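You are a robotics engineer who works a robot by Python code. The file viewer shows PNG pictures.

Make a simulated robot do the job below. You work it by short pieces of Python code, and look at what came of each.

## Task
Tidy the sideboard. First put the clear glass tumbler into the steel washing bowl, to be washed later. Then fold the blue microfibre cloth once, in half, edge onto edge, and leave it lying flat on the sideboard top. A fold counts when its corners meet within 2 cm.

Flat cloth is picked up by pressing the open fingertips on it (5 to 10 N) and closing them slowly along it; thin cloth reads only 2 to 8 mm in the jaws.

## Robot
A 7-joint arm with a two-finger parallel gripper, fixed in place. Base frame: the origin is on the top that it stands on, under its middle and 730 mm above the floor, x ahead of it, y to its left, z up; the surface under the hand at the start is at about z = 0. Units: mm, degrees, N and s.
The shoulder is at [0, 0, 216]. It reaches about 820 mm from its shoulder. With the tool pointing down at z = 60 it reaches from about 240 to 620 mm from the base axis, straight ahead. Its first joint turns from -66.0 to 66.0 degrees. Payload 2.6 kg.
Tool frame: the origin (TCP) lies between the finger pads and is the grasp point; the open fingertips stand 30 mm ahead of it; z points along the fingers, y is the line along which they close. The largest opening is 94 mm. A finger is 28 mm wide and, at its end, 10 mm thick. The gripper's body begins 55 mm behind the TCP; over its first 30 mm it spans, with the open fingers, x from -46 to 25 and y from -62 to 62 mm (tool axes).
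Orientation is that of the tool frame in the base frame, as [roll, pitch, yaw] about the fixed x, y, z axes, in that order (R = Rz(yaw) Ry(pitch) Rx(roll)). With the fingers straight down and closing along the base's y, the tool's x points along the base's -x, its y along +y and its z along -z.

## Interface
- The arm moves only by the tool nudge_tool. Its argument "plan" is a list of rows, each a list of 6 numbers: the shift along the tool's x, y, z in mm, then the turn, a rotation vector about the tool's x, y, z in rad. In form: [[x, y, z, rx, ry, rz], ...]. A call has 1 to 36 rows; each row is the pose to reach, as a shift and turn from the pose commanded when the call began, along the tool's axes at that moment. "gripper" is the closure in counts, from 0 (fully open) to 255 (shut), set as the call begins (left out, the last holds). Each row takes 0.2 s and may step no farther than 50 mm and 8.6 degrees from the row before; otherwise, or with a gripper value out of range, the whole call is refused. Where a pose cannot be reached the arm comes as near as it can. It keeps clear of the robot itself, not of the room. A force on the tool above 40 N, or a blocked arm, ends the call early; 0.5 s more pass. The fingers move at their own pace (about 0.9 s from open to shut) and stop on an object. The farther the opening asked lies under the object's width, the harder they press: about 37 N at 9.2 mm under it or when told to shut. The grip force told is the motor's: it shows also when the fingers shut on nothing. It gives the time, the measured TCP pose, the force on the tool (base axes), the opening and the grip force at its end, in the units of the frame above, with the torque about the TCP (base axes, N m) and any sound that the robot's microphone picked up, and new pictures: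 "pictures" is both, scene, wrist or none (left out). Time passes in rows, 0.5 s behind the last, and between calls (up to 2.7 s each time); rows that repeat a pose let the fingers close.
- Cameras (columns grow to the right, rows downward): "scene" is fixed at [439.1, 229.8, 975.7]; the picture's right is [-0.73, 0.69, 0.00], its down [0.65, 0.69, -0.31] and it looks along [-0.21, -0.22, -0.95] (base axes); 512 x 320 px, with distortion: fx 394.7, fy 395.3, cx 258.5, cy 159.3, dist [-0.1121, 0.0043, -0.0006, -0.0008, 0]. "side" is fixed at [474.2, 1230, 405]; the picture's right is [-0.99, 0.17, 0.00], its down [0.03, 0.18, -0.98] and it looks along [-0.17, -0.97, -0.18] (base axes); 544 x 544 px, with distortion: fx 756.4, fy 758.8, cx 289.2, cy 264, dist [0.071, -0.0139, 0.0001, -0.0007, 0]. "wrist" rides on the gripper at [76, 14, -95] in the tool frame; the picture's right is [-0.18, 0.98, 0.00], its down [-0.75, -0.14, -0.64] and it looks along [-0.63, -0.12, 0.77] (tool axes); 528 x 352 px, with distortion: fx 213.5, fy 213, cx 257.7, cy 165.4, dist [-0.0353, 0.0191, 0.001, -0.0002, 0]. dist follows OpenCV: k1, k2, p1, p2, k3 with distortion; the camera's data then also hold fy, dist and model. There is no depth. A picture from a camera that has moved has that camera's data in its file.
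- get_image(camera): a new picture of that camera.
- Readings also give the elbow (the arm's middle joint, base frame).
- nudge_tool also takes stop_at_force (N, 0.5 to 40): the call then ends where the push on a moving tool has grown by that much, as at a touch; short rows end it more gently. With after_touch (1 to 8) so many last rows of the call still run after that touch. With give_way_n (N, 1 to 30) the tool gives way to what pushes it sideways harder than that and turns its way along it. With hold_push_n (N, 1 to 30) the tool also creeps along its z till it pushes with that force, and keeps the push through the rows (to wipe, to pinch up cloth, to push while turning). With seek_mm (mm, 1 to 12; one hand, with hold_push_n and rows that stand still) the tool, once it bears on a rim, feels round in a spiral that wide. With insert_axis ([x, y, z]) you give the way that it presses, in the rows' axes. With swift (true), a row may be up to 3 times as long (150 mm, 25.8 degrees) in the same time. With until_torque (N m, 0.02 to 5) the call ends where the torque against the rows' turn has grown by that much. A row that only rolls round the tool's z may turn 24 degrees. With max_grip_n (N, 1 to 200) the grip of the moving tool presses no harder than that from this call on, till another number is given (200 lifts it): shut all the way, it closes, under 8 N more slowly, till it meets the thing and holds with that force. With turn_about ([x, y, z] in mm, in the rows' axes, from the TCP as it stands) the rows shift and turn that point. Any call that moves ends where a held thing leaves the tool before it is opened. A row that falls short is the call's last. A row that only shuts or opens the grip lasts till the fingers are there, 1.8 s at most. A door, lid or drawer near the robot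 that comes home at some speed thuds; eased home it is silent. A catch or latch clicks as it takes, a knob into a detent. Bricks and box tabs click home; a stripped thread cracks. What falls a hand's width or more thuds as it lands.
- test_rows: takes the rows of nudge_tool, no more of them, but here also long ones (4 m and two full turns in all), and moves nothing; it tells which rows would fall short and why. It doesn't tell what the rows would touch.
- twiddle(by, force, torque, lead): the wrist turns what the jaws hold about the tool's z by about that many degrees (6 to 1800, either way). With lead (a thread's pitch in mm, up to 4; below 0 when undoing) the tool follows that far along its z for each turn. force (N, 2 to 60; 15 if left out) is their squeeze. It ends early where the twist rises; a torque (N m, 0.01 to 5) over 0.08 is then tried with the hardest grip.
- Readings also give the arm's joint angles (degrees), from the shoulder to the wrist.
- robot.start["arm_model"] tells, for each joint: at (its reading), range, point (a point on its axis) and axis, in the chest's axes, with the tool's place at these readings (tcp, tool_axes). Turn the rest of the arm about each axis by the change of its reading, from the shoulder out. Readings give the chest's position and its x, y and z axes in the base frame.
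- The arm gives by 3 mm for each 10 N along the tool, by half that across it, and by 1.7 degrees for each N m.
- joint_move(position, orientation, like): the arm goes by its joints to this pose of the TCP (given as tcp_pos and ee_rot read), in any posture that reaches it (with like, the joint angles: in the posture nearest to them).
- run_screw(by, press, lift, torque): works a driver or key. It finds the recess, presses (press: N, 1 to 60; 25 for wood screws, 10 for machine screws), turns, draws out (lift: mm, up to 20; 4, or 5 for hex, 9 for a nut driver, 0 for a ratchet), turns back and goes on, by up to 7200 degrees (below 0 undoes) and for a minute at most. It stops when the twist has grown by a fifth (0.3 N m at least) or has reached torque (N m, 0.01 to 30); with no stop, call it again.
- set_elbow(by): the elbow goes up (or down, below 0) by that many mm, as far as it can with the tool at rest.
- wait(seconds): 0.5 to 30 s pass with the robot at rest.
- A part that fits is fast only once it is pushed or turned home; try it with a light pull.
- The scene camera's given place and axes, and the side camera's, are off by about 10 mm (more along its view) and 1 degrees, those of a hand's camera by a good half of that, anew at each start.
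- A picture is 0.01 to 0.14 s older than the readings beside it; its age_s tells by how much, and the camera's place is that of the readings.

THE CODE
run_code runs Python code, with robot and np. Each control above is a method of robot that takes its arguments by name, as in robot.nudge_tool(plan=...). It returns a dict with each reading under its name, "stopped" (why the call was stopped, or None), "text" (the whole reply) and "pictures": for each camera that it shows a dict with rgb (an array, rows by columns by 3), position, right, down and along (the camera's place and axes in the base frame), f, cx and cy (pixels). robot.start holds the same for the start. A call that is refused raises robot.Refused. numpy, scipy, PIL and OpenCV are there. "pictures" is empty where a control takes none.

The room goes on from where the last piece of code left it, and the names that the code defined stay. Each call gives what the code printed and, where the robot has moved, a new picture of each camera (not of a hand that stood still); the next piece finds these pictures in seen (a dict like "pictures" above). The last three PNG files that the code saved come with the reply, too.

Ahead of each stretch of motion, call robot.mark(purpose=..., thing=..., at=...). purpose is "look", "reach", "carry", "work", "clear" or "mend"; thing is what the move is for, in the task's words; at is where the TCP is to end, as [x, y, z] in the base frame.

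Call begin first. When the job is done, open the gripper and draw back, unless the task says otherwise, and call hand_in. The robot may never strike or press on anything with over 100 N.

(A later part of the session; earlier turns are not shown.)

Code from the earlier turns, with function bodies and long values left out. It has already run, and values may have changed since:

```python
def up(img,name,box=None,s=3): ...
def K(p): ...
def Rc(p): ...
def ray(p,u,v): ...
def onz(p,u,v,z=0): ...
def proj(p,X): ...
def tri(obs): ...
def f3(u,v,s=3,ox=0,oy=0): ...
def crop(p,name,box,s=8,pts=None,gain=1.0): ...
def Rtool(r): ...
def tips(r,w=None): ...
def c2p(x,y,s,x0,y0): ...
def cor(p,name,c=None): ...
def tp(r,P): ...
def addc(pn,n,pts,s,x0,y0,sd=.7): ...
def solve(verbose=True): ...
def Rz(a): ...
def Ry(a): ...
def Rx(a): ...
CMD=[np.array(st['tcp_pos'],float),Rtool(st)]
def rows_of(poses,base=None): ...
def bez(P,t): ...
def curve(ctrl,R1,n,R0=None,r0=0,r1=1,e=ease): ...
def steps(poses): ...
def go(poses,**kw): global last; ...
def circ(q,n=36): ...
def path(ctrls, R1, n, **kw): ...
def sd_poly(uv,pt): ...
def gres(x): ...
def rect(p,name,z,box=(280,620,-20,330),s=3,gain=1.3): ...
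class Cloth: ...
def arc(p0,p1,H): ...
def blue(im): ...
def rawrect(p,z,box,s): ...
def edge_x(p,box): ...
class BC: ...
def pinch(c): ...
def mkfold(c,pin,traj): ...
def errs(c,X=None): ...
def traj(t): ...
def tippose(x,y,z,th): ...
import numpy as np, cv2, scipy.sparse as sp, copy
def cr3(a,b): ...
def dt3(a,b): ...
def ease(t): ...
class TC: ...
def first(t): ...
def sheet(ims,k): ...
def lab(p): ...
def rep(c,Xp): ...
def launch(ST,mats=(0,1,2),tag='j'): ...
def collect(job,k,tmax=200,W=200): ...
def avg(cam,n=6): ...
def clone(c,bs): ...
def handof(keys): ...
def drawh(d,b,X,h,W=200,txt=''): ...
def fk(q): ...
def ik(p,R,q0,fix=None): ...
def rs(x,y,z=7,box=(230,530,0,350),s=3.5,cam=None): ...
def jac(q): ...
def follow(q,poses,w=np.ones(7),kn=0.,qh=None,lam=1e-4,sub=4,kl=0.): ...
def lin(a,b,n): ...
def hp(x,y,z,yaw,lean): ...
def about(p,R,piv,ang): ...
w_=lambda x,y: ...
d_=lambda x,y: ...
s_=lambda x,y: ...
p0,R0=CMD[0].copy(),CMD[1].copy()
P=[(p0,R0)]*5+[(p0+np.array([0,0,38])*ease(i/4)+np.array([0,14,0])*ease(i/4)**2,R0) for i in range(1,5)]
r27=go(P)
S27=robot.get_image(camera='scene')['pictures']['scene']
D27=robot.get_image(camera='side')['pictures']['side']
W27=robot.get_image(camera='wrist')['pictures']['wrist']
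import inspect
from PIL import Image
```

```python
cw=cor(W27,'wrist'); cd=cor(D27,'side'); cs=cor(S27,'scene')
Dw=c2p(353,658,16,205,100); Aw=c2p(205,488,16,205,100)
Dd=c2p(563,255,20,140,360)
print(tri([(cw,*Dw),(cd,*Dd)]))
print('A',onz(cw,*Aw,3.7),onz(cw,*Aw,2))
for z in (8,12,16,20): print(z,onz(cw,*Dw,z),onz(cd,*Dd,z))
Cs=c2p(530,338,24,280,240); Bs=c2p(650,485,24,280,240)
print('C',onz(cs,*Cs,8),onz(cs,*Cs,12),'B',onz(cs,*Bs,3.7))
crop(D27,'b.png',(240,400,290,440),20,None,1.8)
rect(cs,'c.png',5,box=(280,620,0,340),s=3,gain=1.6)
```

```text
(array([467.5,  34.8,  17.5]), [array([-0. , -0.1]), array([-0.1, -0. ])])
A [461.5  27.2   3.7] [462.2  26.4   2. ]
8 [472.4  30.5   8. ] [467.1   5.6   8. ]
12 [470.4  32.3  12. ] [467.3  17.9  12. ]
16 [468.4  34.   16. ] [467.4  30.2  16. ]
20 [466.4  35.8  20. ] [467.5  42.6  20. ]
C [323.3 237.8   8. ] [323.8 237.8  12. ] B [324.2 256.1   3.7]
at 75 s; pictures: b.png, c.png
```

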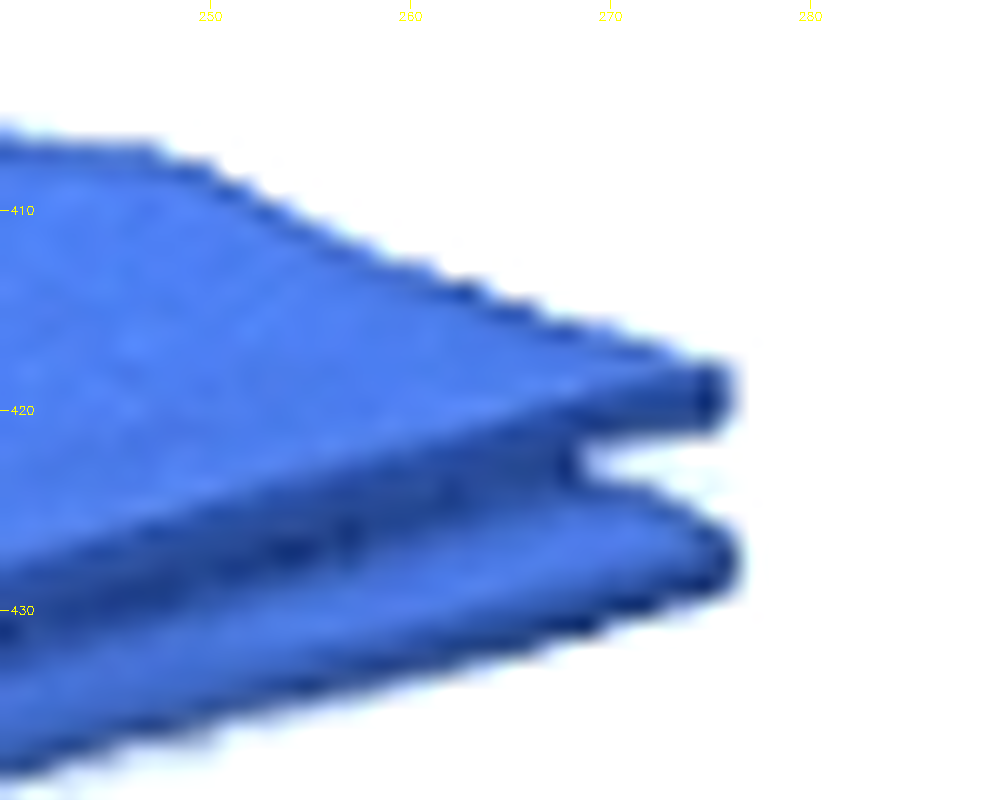

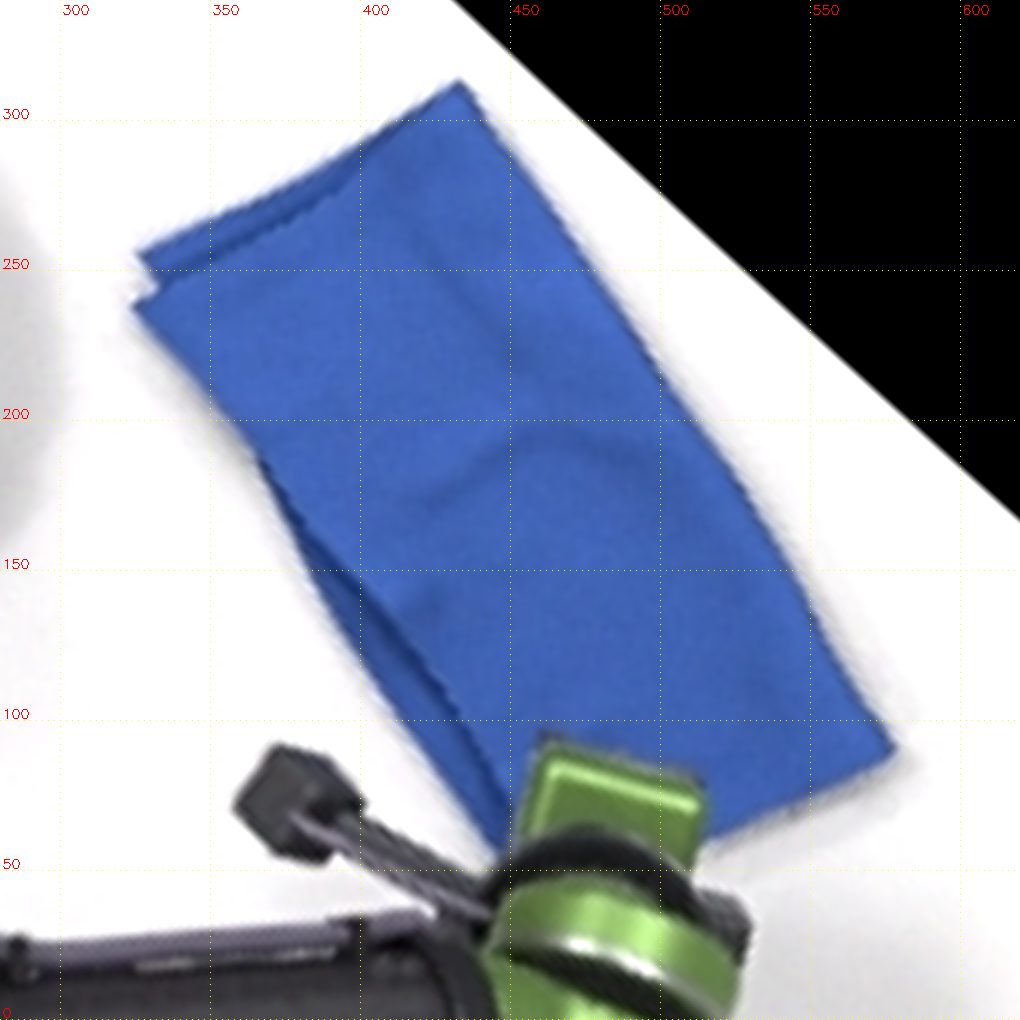

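```python
Cd=c2p(735,396,20,240,400); Bd=c2p(742,560,20,240,400)
Cc=tri([(cs,*Cs),(cd,*Cd)]); Bc=tri([(cs,*Bs),(cd,*Bd)])
print(Cc,Bc, np.linalg.norm(Cc[0]-Bc[0]), np.linalg.norm((Cc[0]-Bc[0])[:2]))
# average several still pictures for less grain
acc=np.zeros(S27['rgb'].shape); accd=np.zeros(D27['rgb'].shape)
for i in range(6):
    acc+=robot.get_image(camera='scene')['pictures']['scene']['rgb']; accd+=robot.get_image(camera='side')['pictures']['side']['rgb']
Sa=dict(S27); Sa['rgb']=(acc/6).astype(np.uint8); Da=dict(D27); Da['rgb']=(accd/6).astype(np.uint8)
rect(cor(Sa,'scene'),'c.png',5,box=(300,400,200,300),s=10,gain=1.3)
crop(Da,'b.png',(85,360,290,460),6,None,1.6)
```

```text
(array([323. , 237.9,   7.2]), [array([ 0.1, -0.1]), array([-0.2,  0. ])]) (array([324.6, 256.1,   2.9]), [array([-0.2,  0.1]), array([ 0.4, -0.1])]) 18.814047483390897 18.30727968733945
at 75 s; pictures: c.png, b.png
```

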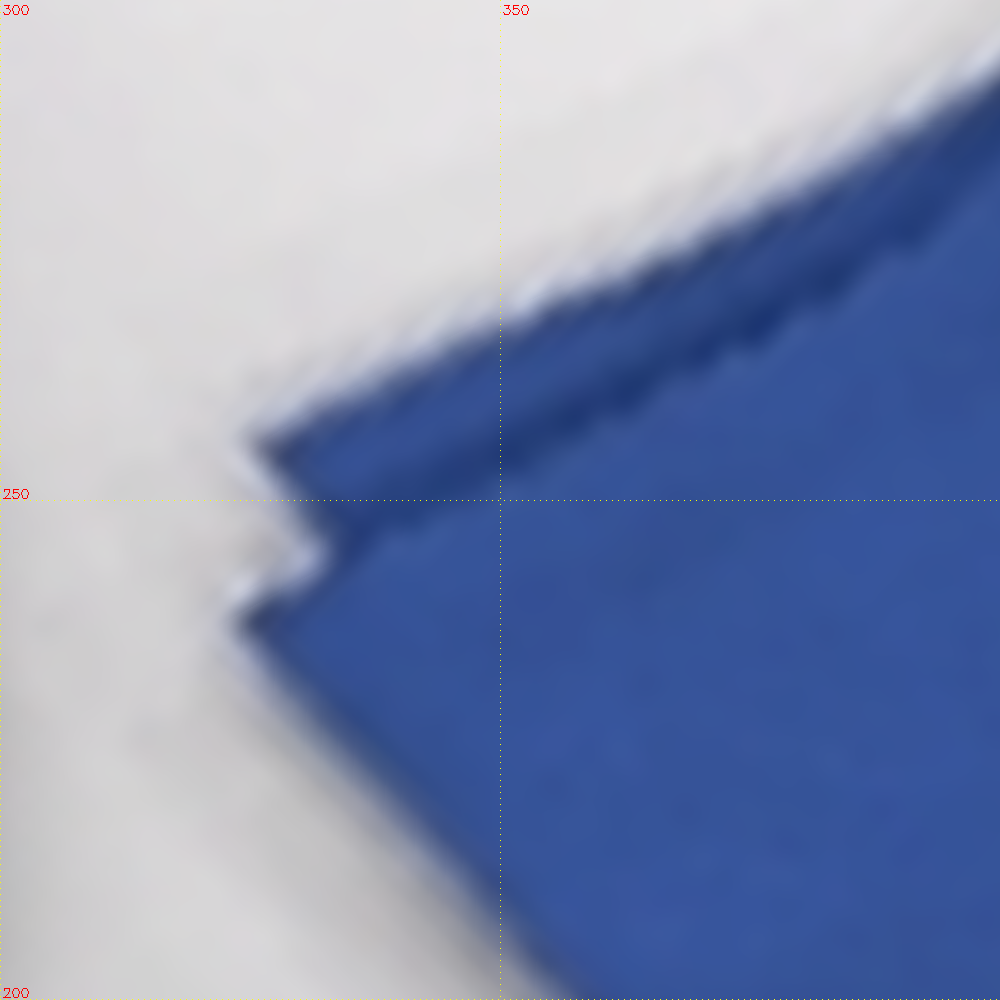

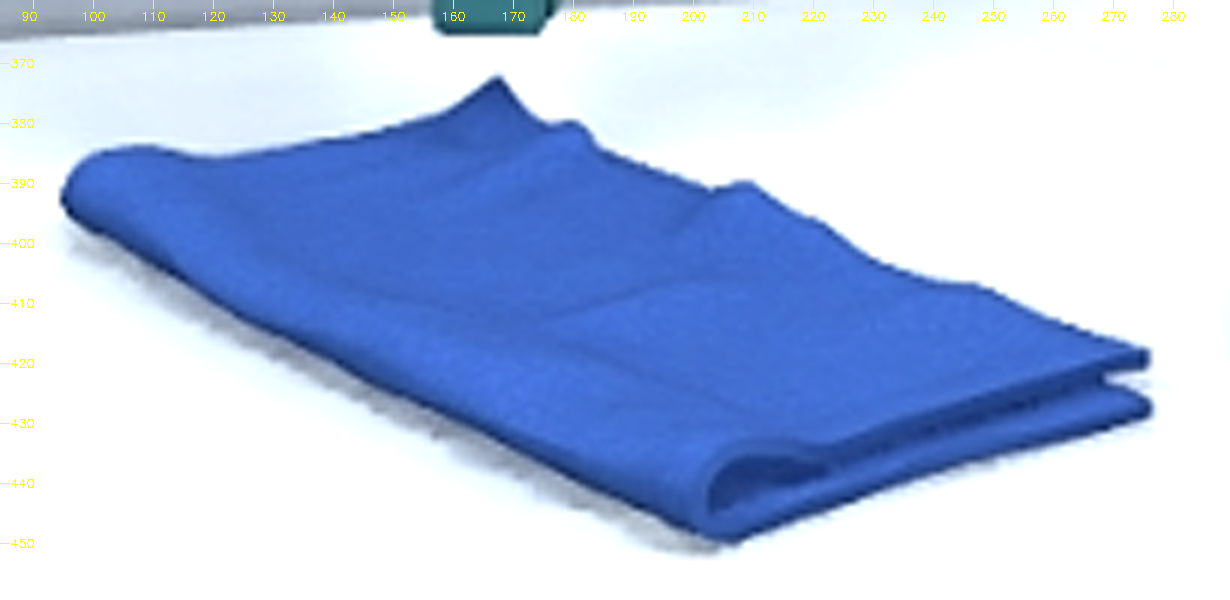

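```python
CMD[:]=[np.array(r27['tcp_pos'],float),Rtool(r27)]
# local check of the side camera at the fingertips
Rt=Rtool(r27); T=np.array(r27['tcp_pos'],float)
for sx in(-14,14):
    for sy in(-12,12): print(sx,sy,np.round(proj(cd,T+Rt@np.array([sx,sy,30])),1),np.round(proj(cw,T+Rt@np.array([sx,sy,30])),1))
psi=np.radians(70); u=np.array([np.cos(psi),np.sin(psi)]); v=np.array([np.sin(psi),-np.cos(psi)])
P1=np.array([338.6,255.0]); s0=33
cen=P1-u*s0/2-14*v; print(cen)
import cv2
rect(cor(Sa,'scene'),'c.png',5,box=(280,380,200,300),s=10,gain=1.3)
im=cv2.imread('c.png')
def px(p): return (int((p[0]-280)*10),int((300-p[1])*10))
for a,col in((s0/2,(0,0,255)),(-s0/2-10,(0,0,255)),(s0/2-16-10,(0,200,0))):
    q=[cen+u*(a+i)+v*j for i,j in((0,-14),(0,14),(10,14),(10,-14))]
    cv2.polylines(im,[np.array([px(p) for p in q])],True,col,2)
cv2.imwrite('c.png',im)
Image.open('c.png').save('c.png')
print(hp(cen[0],cen[1],14,70,2))
```

```text
-14 -12 [[159.7 360.5]] [[245.2 163.5]]
-14 12 [[155.5 365.2]] [[276.7 158.8]]
14 -12 [[177.  361.1]] [[236.  131.9]]
14 12 [[173.2 365.7]] [[271. 126.]]
[319.8 244.3]
(array([319.4, 243.3,  44. ]), array([[-0.9,  0.3,  0. ],
       [ 0.3,  0.9,  0. ],
       [-0. ,  0. , -1. ]]))
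at 75 s; pictures: c.png
```

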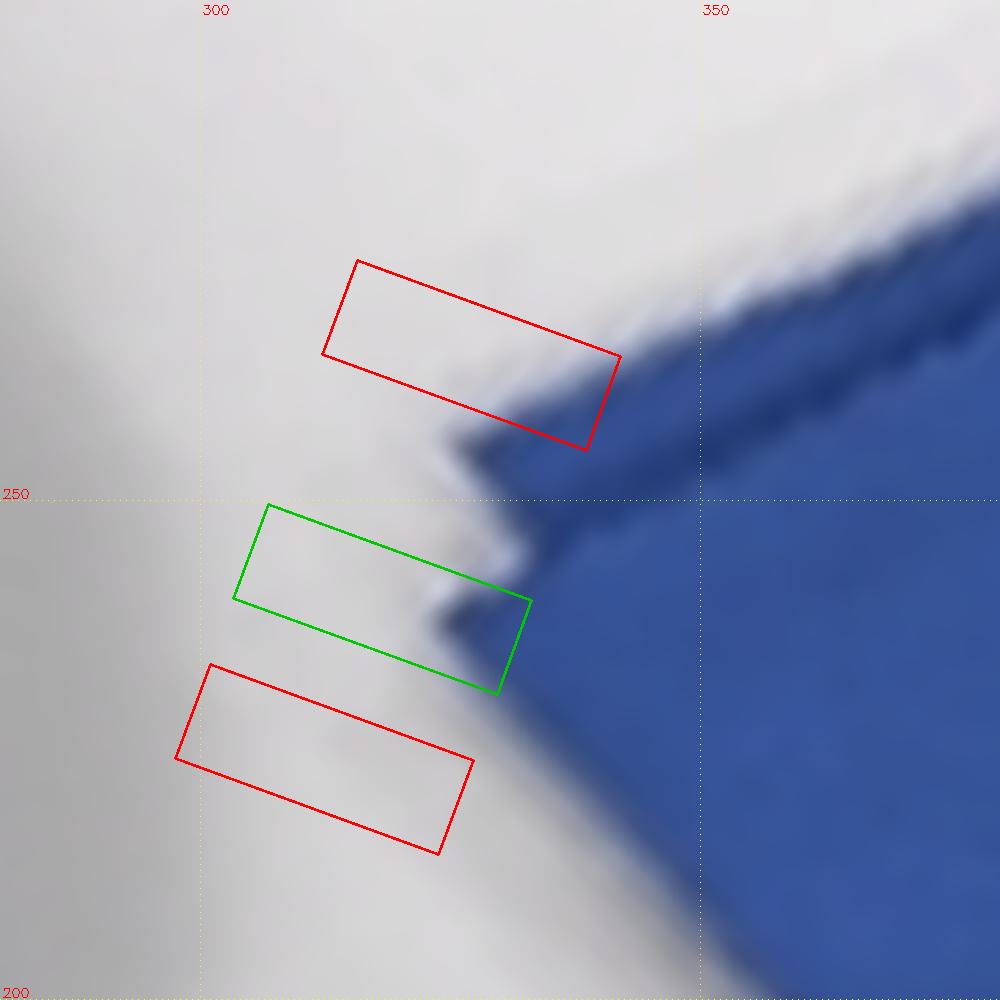

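```python
Ph,Rh=hp(cen[0],cen[1],16,70,2)
p0=CMD[0].copy()
P=curve([p0,p0+np.array([-45,55,8]),Ph+np.array([10,-12,34]),Ph],Rh,12)
print(steps(P)); print(np.round([p[0] for p in P],1))
t=robot.test_rows(plan=rows_of(P)); print(t['text'])
```

```text
(np.float64(29.988872200950734), np.float64(0.4682272915792693))
[[466.3  66.1  71.9]
 [458.   76.2  73.1]
 [445.4  91.5  74.5]
 [429.5 110.8  75.5]
 [411.4 132.6  75.9]
 [392.3 155.6  75.3]
 [373.2 178.7  73.5]
 [355.2 200.3  70.1]
 [339.6 219.   64.9]
 [327.8 233.3  57.9]
 [321.1 241.3  50. ]
 [319.4 243.3  46. ]]
every row is in reach
at 75 s; pictures: scene, wrist, side
```

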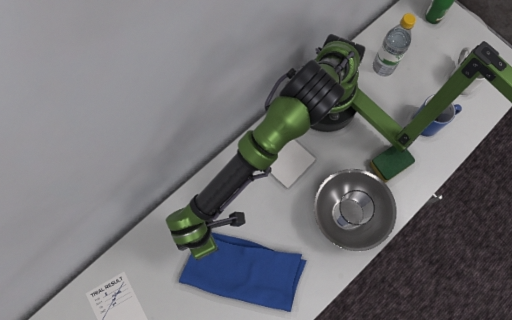

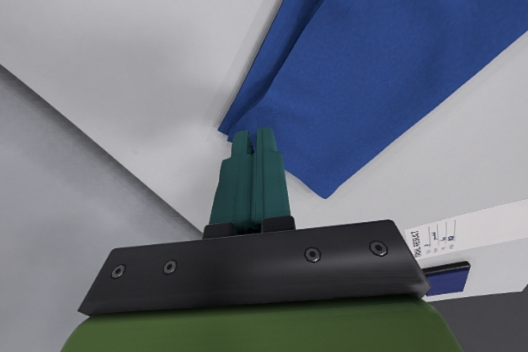

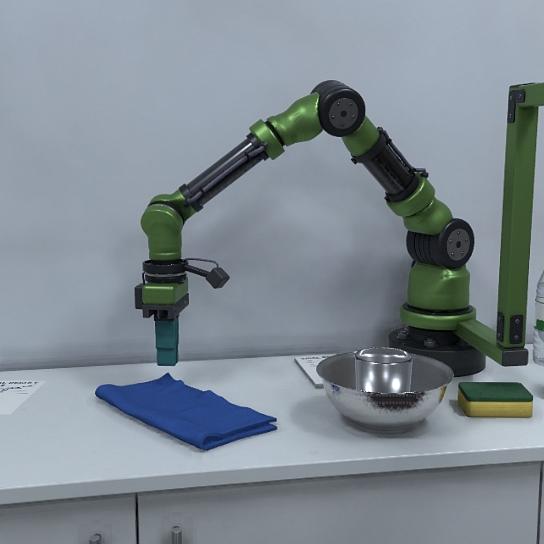

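```python
robot.mark(purpose='reach',thing='front corners of the blue microfibre cloth',at=[float(x) for x in hp(cen[0],cen[1],3,70,2)[0]])
r28=go(P,gripper=165,pictures='both')
print(r28['text'][:700])
W28=r28['pictures']['wrist']; D28=robot.get_image(camera='side')['pictures']['side']; S28=r28['pictures']['scene']
cw=cor(W28,'wrist')
crop(W28,'a.png',(190,70,320,170),8,None,1.5)
crop(D28,'b.png',(240,385,310,445),14,None,1.6)
rect(cw,'c.png',4,box=(280,380,200,300),s=10,gain=1.4)
```

```text
clock: 77.7
tcp_pos: [321.4, 245.8, 45.8]
ee_rot: [178.1, 0.2, 159.9]
contact_force: [-0.5, -0.9, -0.6]
moment: [0.0, 0.0, -0.01]
width: 33.1
grasp_force: 0.1
joint angles: [-52.2, 31.7, -18.5, 110.5, 5.3, 44.8, 31.5]
elbow: [119.9, 141.9, 463.7]
joints allow a turn about the tool's z of: [150.0, -250.0]
chest position: [0.5, -0.3, 215.8]
chest axes: [[1.0, 0.0, 0.0], [0.0, 1.0, 0.0], [0.0, 0.0, 1.0]]
clock: 77.7
tcp_pos: [321.4, 245.8, 45.8]
ee_rot: [178.1, 0.2, 159.9]
contact_force: [-0.5, -0.9, -0.6]
moment: [0.0, 0.0, -0.01]
width: 33.1
grasp_force: 0.1
joint angles: [-52.2, 31.7, -18.5, 110.5, 5.3, 44.8, 31.5]
elbow: [119.9, 141.9, 463.7]
joints allow a turn about the tool's z of: [150.0, -250.0]
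chest position: [0.5, -0.3, 215.8]
chest axes: [[1.0, 0.0, 0.0], [0.0, 1.0, 0.0], [0.0, 0.0, 1.0]]
at 78 s; pictures: scene, wrist, side, a.png, b.png, c.png
```

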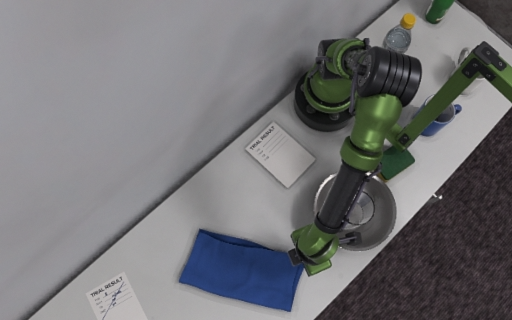

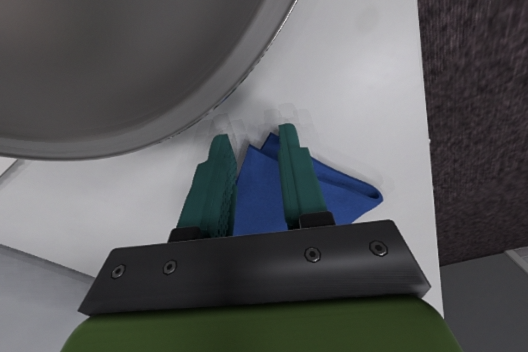

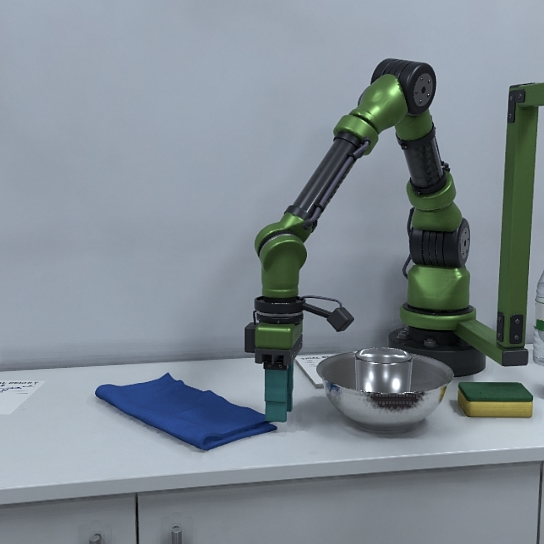

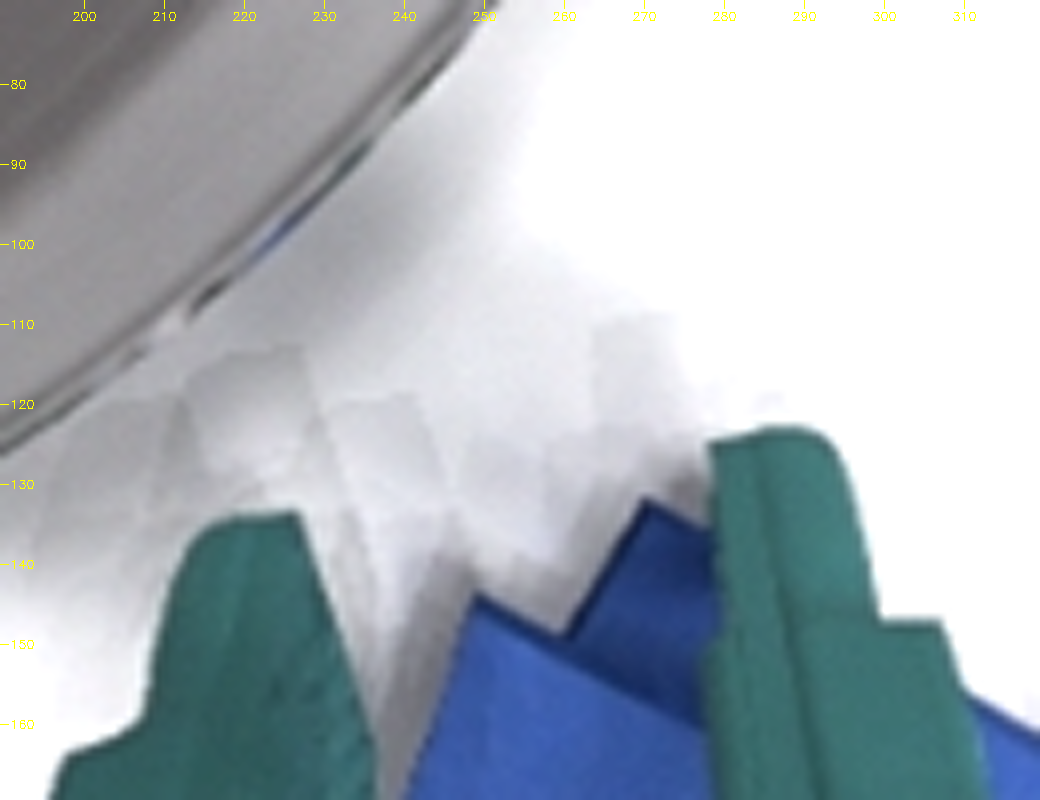

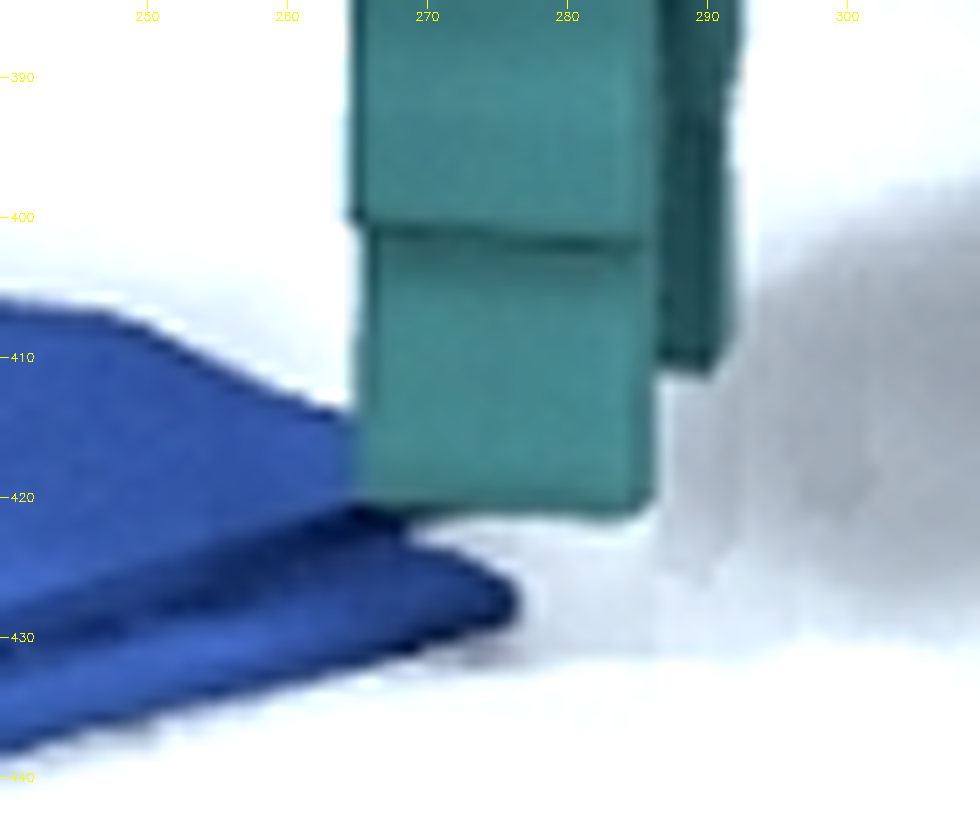

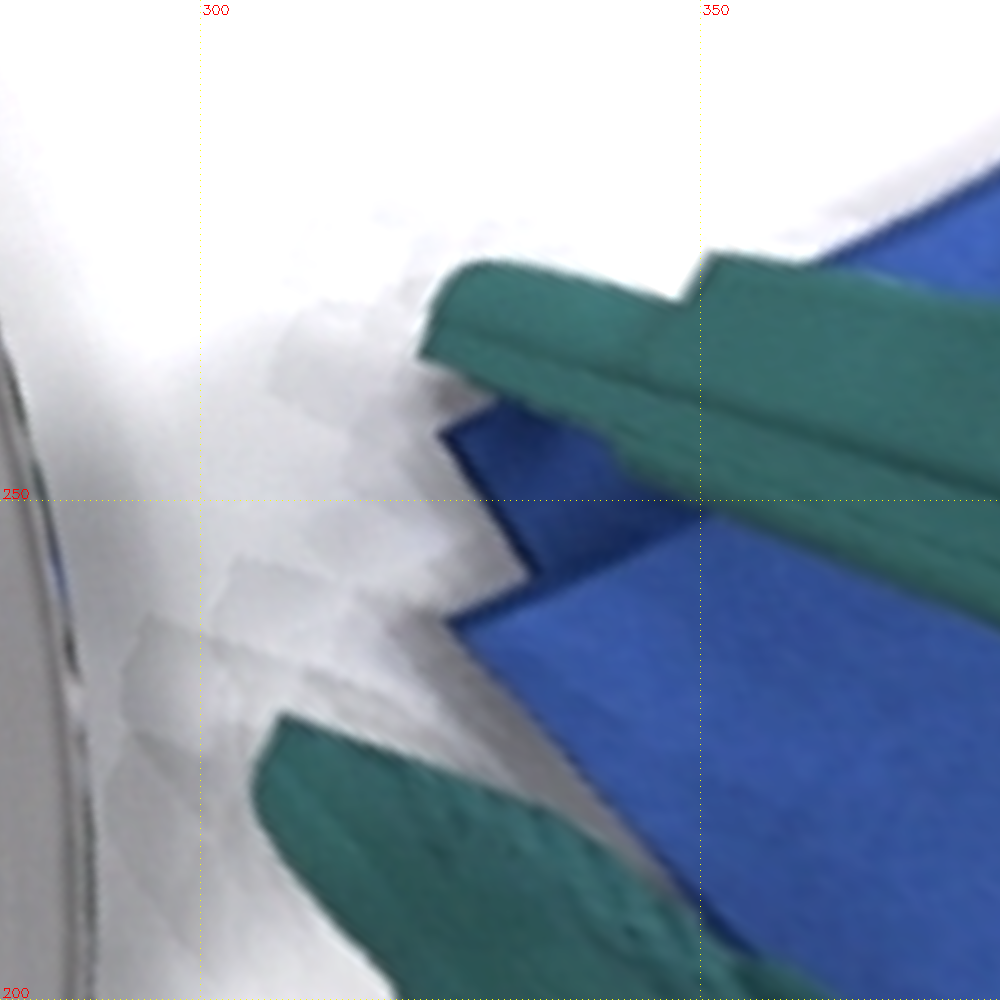

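```python
Cw=c2p(476,594,8,190,70); Bw=c2p(645,496,8,190,70)
print('C',[onz(cw,*Cw,z) for z in (5,7)],'B',[onz(cw,*Bw,z) for z in (0.5,2,3.7)])
print(tri([(cw,*Cw),(cs,*Cs),(cd,*Cd)]),tri([(cw,*Bw),(cs,*Bs),(cd,*Bd)]))
Rt=Rtool(r28); T=np.array(r28['tcp_pos'],float)
for sx in(-14,14):
    for sy in(-16.55,16.55): 
        X=T+Rt@np.array([sx,sy,30]); print(sx,sy,np.round(X,1),np.round(proj(cw,X),1))
rect(cor(S28,'scene'),'c.png',8,box=(410,530,0,120),s=8,gain=1.4)
crop(D28,'b.png',(140,360,200,400),20,None,1.8)
```

```text
C [array([323.9, 238.2,   5. ]), array([322.8, 238.9,   7. ])] B [array([325.5, 256. ,   0.5]), array([324.7, 256.4,   2. ]), array([323.7, 256.7,   3.7])]
(array([323. , 238.3,   7.1]), [array([-0.6,  0.6]), array([0.2, 0.1]), array([-0.1,  0.2])]) (array([324.5, 256.3,   2.7]), [array([-0.1,  0.4]), array([-0.1,  0.2]), array([0.5, 0.1])])
-14 -16.55 [329.3 226.4  15.3] [[239.5 163.3]]
-14 16.55 [340.7 257.4  16.4] [[283.3 156.9]]
14 -16.55 [303.  236.   15.2] [[229.6 131.6]]
14 16.55 [314.4 267.   16.3] [[278.6 123.5]]
at 78 s; pictures: c.png, b.png
```

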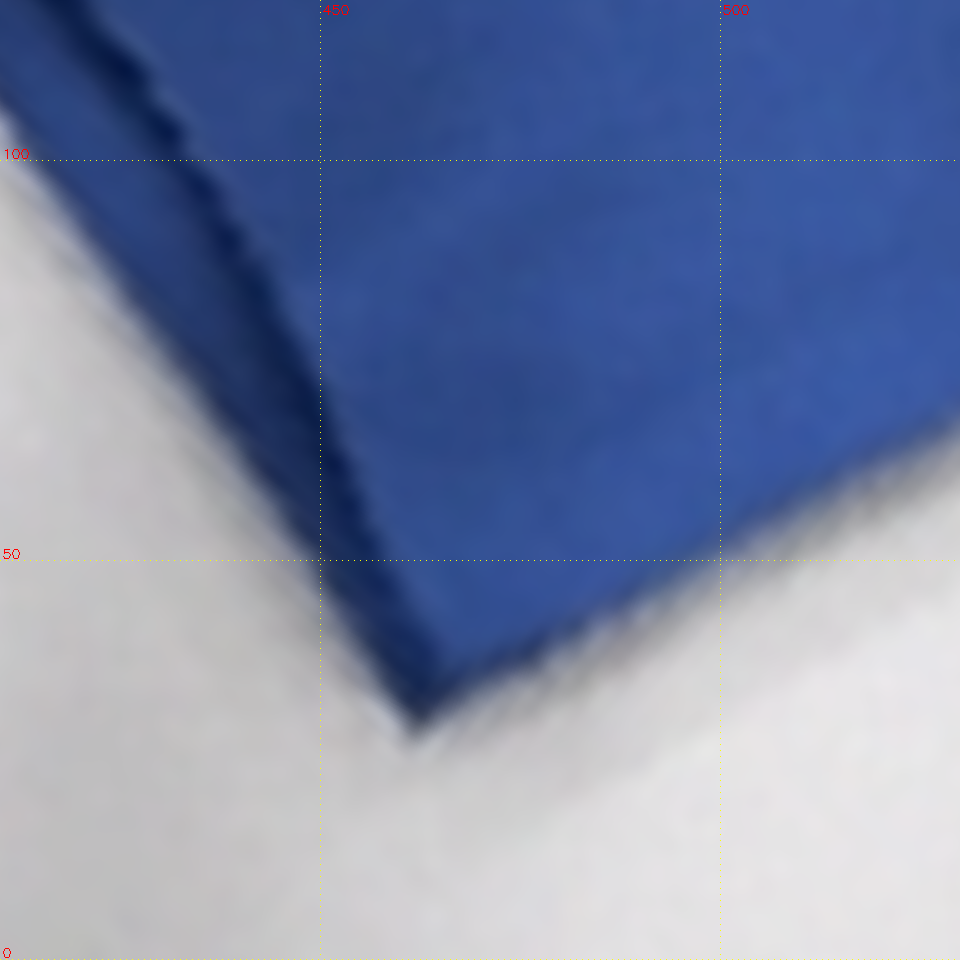

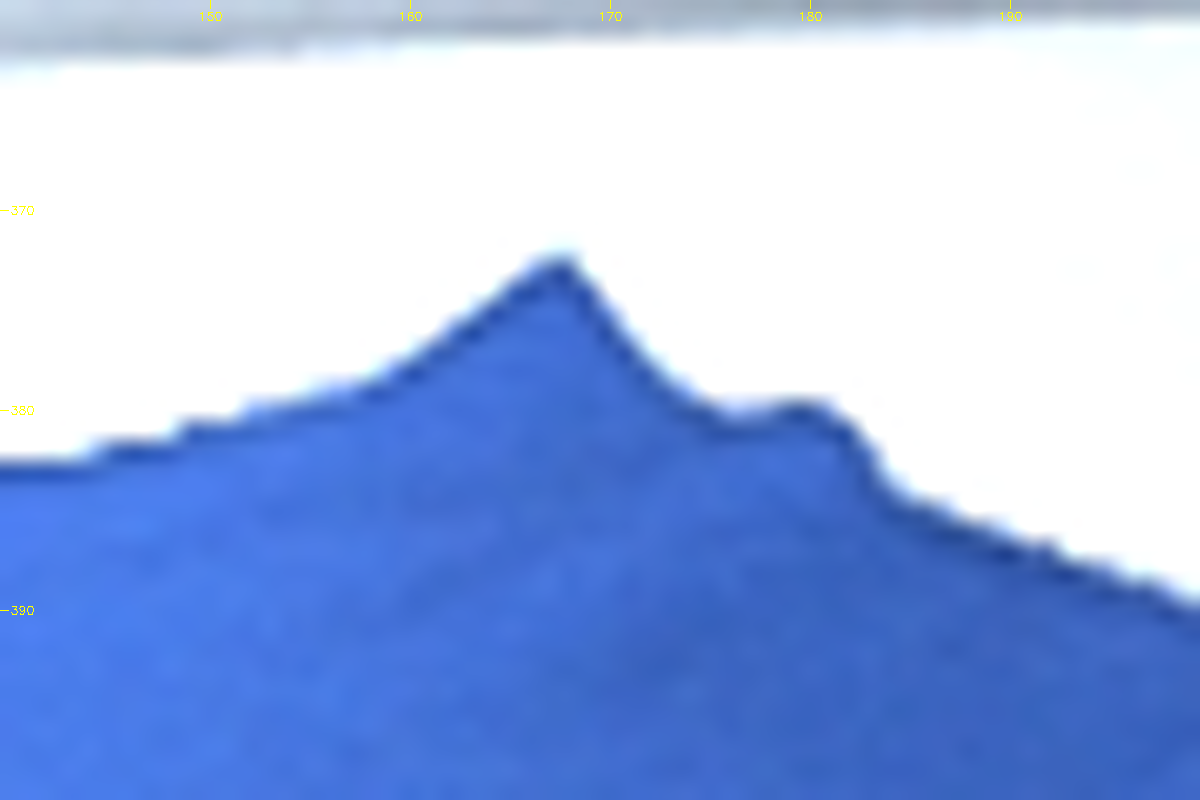

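```python
CMD[:]=[np.array(r28['tcp_pos'],float),Rtool(r28)]
p0=CMD[0].copy(); R0=CMD[1].copy()
dz=[3.5,7.5,10.5,12.3,13.3,14.0,14.0]; fx_=[.35,.75,1,1,1,1,1]
P=[(p0+np.array([-0.5*f,-1.2*f,-d]),R0) for d,f in zip(dz,fx_)]
robot.mark(purpose='reach',thing='lower front corner of the blue microfibre cloth',at=[float(x) for x in P[-1][0]])
r29=go(P,stop_at_force=4,pictures='wrist')
print(r29['stopped'],r29['tcp_pos'],r29['ee_rot'],r29['contact_force'],r29['moment'],r29['width'],CMD[0])
W29=r29['pictures']['wrist']; D29=robot.get_image(camera='side')['pictures']['side']
crop(W29,'a.png',(190,90,320,190),8,None,1.5)
crop(D29,'b.png',(240,385,310,445),14,None,1.6)
```

```text
clock: 79.2
tcp_pos: [319.2, 243.3, 32.6]
ee_rot: [177.9, 0.3, 160.0]
contact_force: [0.3, -0.2, 0.5]
moment: [0.02, -0.02, -0.01]
width: 33.3
grasp_force: 0.1
joint angles: [-51.5, 33.3, -17.7, 111.1, 6.9, 42.3, 31.4]
elbow: [123.5, 143.7, 460.4]
joints allow a turn about the tool's z of: [150.0, -250.0]
chest position: [0.5, -0.3, 215.8]
chest axes: [[1.0, 0.0, 0.0], [0.0, 1.0, 0.0], [0.0, 0.0, 1.0]]
None [319.2, 243.3, 32.6] [177.9, 0.3, 160.0] [0.3, -0.2, 0.5] [0.02, -0.02, -0.01] 33.3 [320.9 244.6  31.8]
at 79 s; pictures: scene, wrist, side, a.png, b.png
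```

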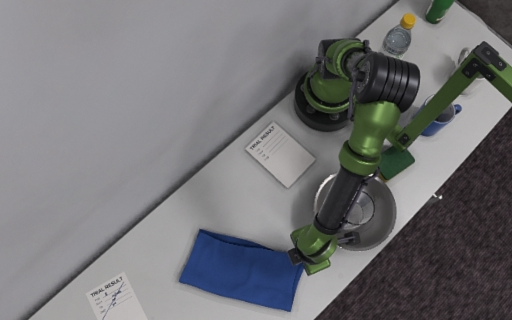

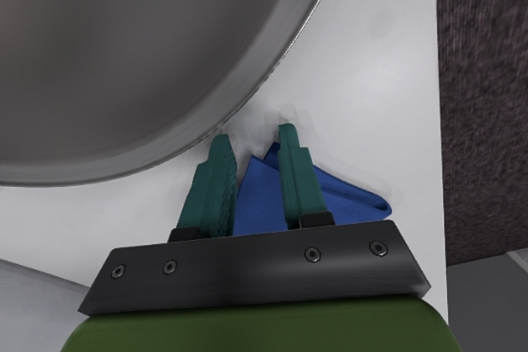

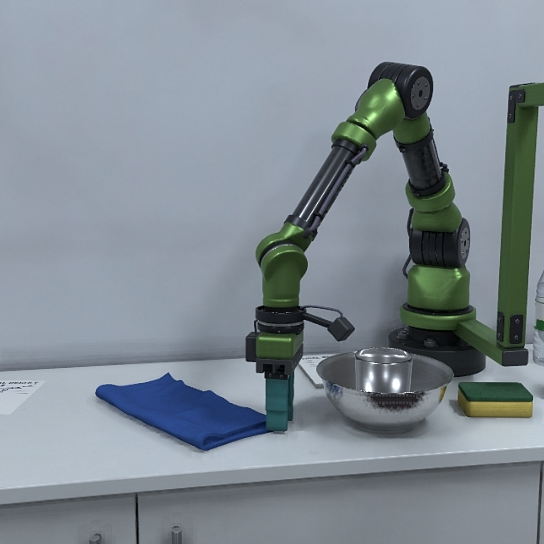

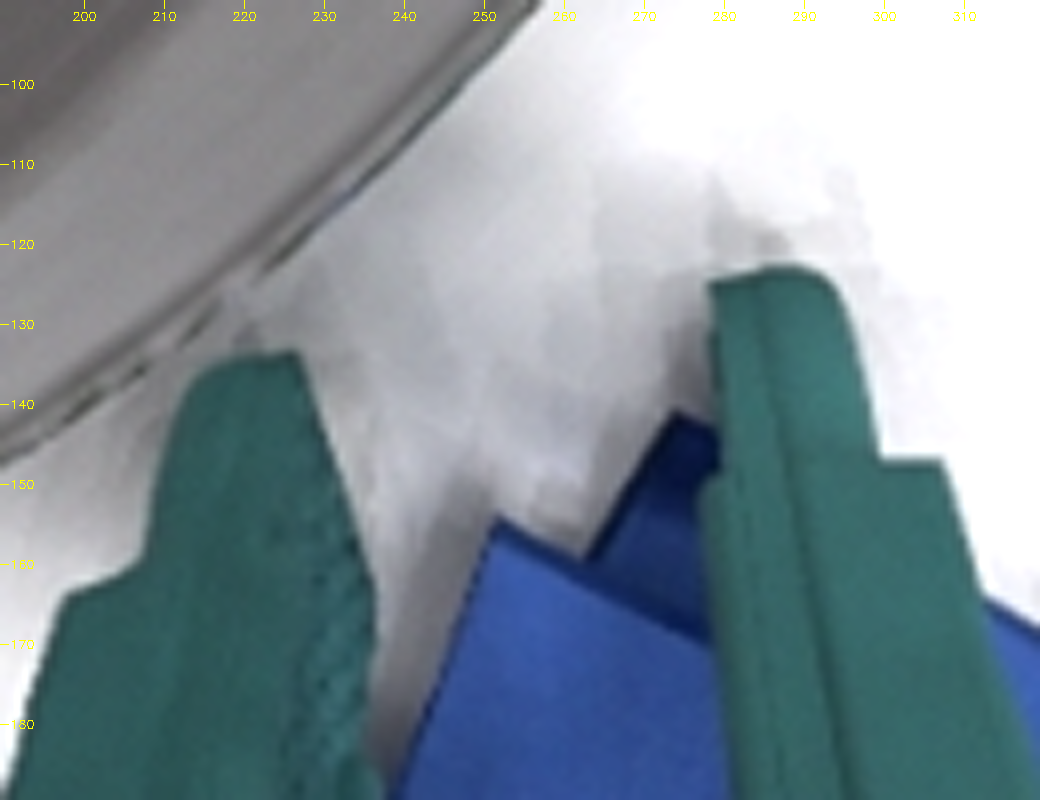

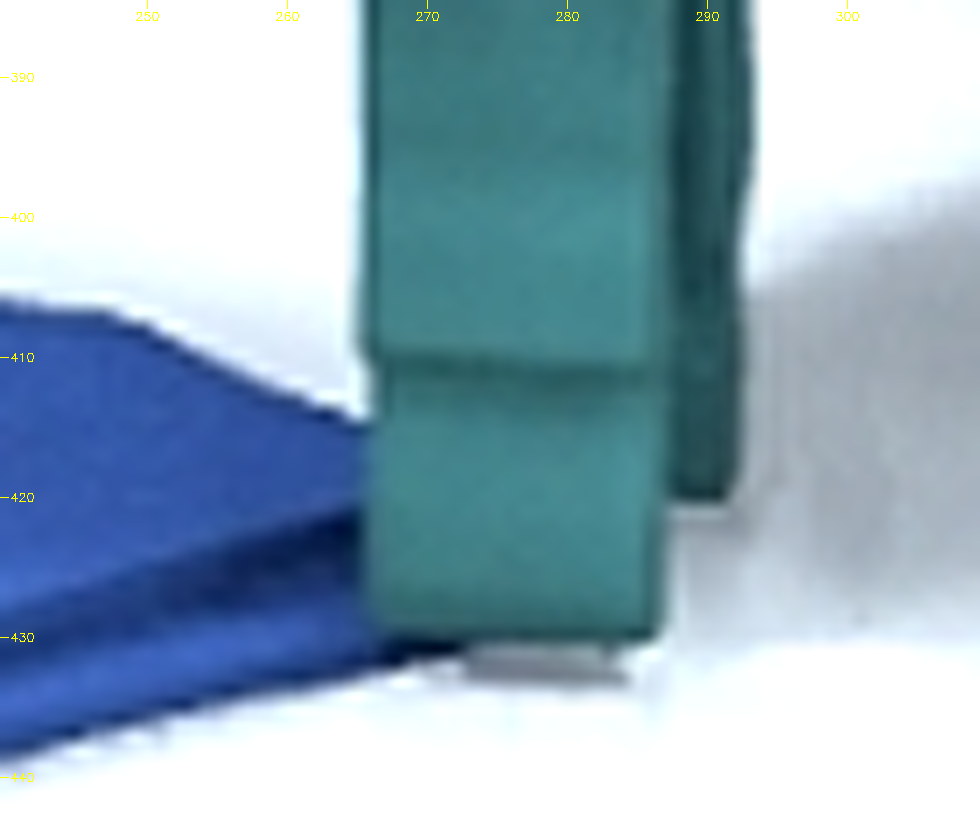

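```python
p0=CMD[0].copy(); R0=CMD[1].copy(); ty=R0[:,1]
print(ty)
P=[(p0+ty*a+np.array([0,0,-0.4]),R0) for a in (2,4.2,6.4,8.2,8.2)]
robot.mark(purpose='work',thing='align the front corners of the blue microfibre cloth',at=[float(x) for x in P[-1][0]])
r30=go(P,gripper=209,pictures='wrist')
print(r30['stopped'],r30['tcp_pos'],r30['ee_rot'],r30['contact_force'],r30['moment'],r30['width'],CMD[0])
W30=r30['pictures']['wrist']; D30=robot.get_image(camera='side')['pictures']['side']
crop(W30,'a.png',(190,90,320,190),8,None,1.5)
crop(D30,'b.png',(85,360,310,460),6,None,1.6)
```

```text
[0.3 0.9 0. ]
clock: 80.5
tcp_pos: [322.9, 252.3, 32.9]
ee_rot: [177.9, 0.0, 159.9]
contact_force: [-0.2, -0.5, 1.3]
moment: [-0.03, -0.03, 0.02]
width: 15.0
grasp_force: 0.0
joint angles: [-51.7, 34.1, -17.5, 109.4, 6.8, 43.3, 31.7]
elbow: [127.6, 150.7, 458.4]
joints allow a turn about the tool's z of: [150.0, -250.0]
chest position: [0.5, -0.3, 215.8]
chest axes: [[1.0, 0.0, 0.0], [0.0, 1.0, 0.0], [0.0, 0.0, 1.0]]
None [322.9, 252.3, 32.9] [177.9, 0.0, 159.9] [-0.2, -0.5, 1.3] [-0.03, -0.03, 0.02] 15.0 [323.7 252.3  31.7]
at 81 s; pictures: scene, wrist, side, a.png, b.png
```

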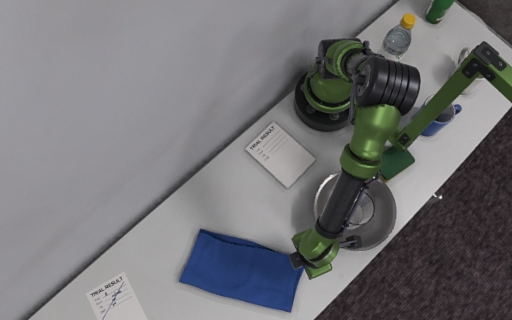

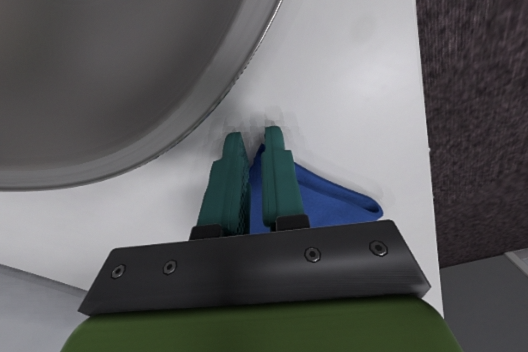

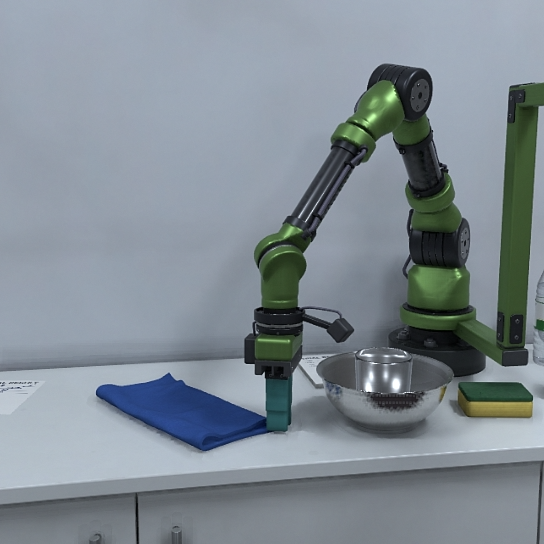

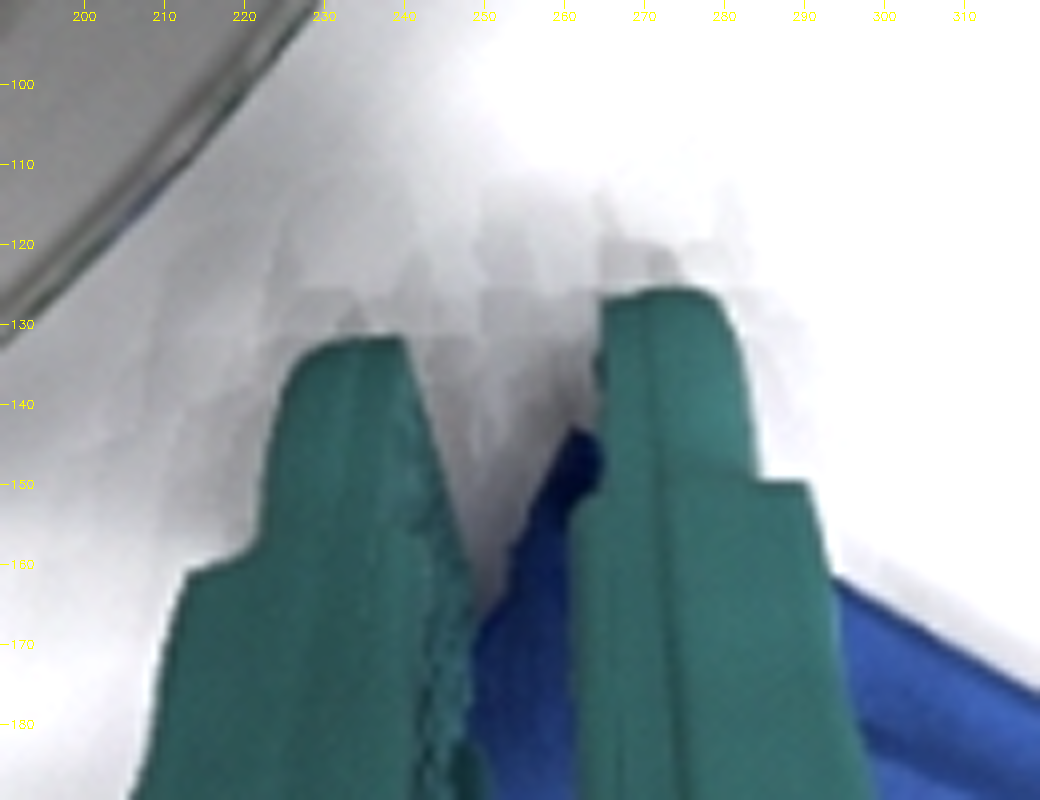

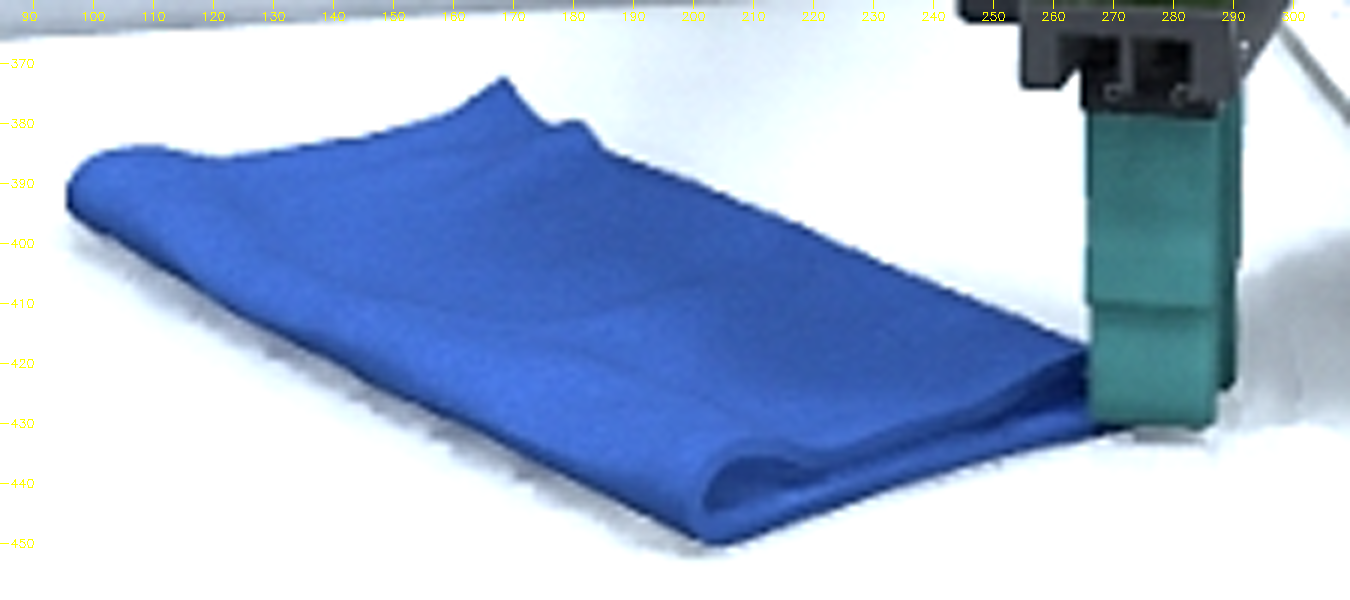

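```python
p0=CMD[0].copy(); R0=CMD[1].copy()
robot.mark(purpose='clear',thing='blue microfibre cloth',at=[float(x) for x in p0+np.array([0,0,36])])
r31=go([(p0+np.array([0,0,3.4]),R0)])
P=[(p0+np.array([0,0,z]),R0) for z in (4.0,5.5,10,20,31,36)]
r32=go(P,gripper=0,pictures='wrist')
print(r32['stopped'],r32['tcp_pos'],r32['ee_rot'],r32['contact_force'],r32['width'])
W32=r32['pictures']['wrist']; D32=robot.get_image(camera='side')['pictures']['side']
crop(W32,'a.png',(190,70,320,170),8,None,1.8)
crop(D32,'b.png',(85,360,310,460),6,None,1.6)
```

```text
clock: 81.6
tcp_pos: [322.0, 252.3, 35.4]
ee_rot: [177.8, 0.1, 159.9]
contact_force: [-0.1, -0.9, 0.3]
moment: [0.05, 0.02, -0.01]
width: 17.1
grasp_force: 0.6
joint angles: [-51.8, 33.7, -17.6, 109.4, 6.5, 43.8, 31.7]
elbow: [124.8, 150.7, 459.8]
joints allow a turn about the tool's z of: [150.0, -250.0]
chest position: [0.5, -0.3, 215.8]
chest axes: [[1.0, 0.0, 0.0], [0.0, 1.0, 0.0], [0.0, 0.0, 1.0]]
clock: 84.0
tcp_pos: [323.7, 250.4, 69.8]
ee_rot: [177.8, 0.1, 159.9]
contact_force: [-0.3, -0.1, 0.1]
moment: [-0.01, 0.0, -0.03]
width: 93.9
grasp_force: 0.0
joint angles: [-52.9, 29.5, -19.2, 108.8, 2.7, 49.3, 31.7]
elbow: [112.4, 135.1, 473.3]
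joints allow a turn about the tool's z of: [150.0, -250.0]
chest position: [0.5, -0.3, 215.8]
chest axes: [[1.0, 0.0, 0.0], [0.0, 1.0, 0.0], [0.0, 0.0, 1.0]]
None [323.7, 250.4, 69.8] [177.8, 0.1, 159.9] [-0.3, -0.1, 0.1] 93.9
at 84 s; pictures: scene, wrist, side, a.png, b.png
```

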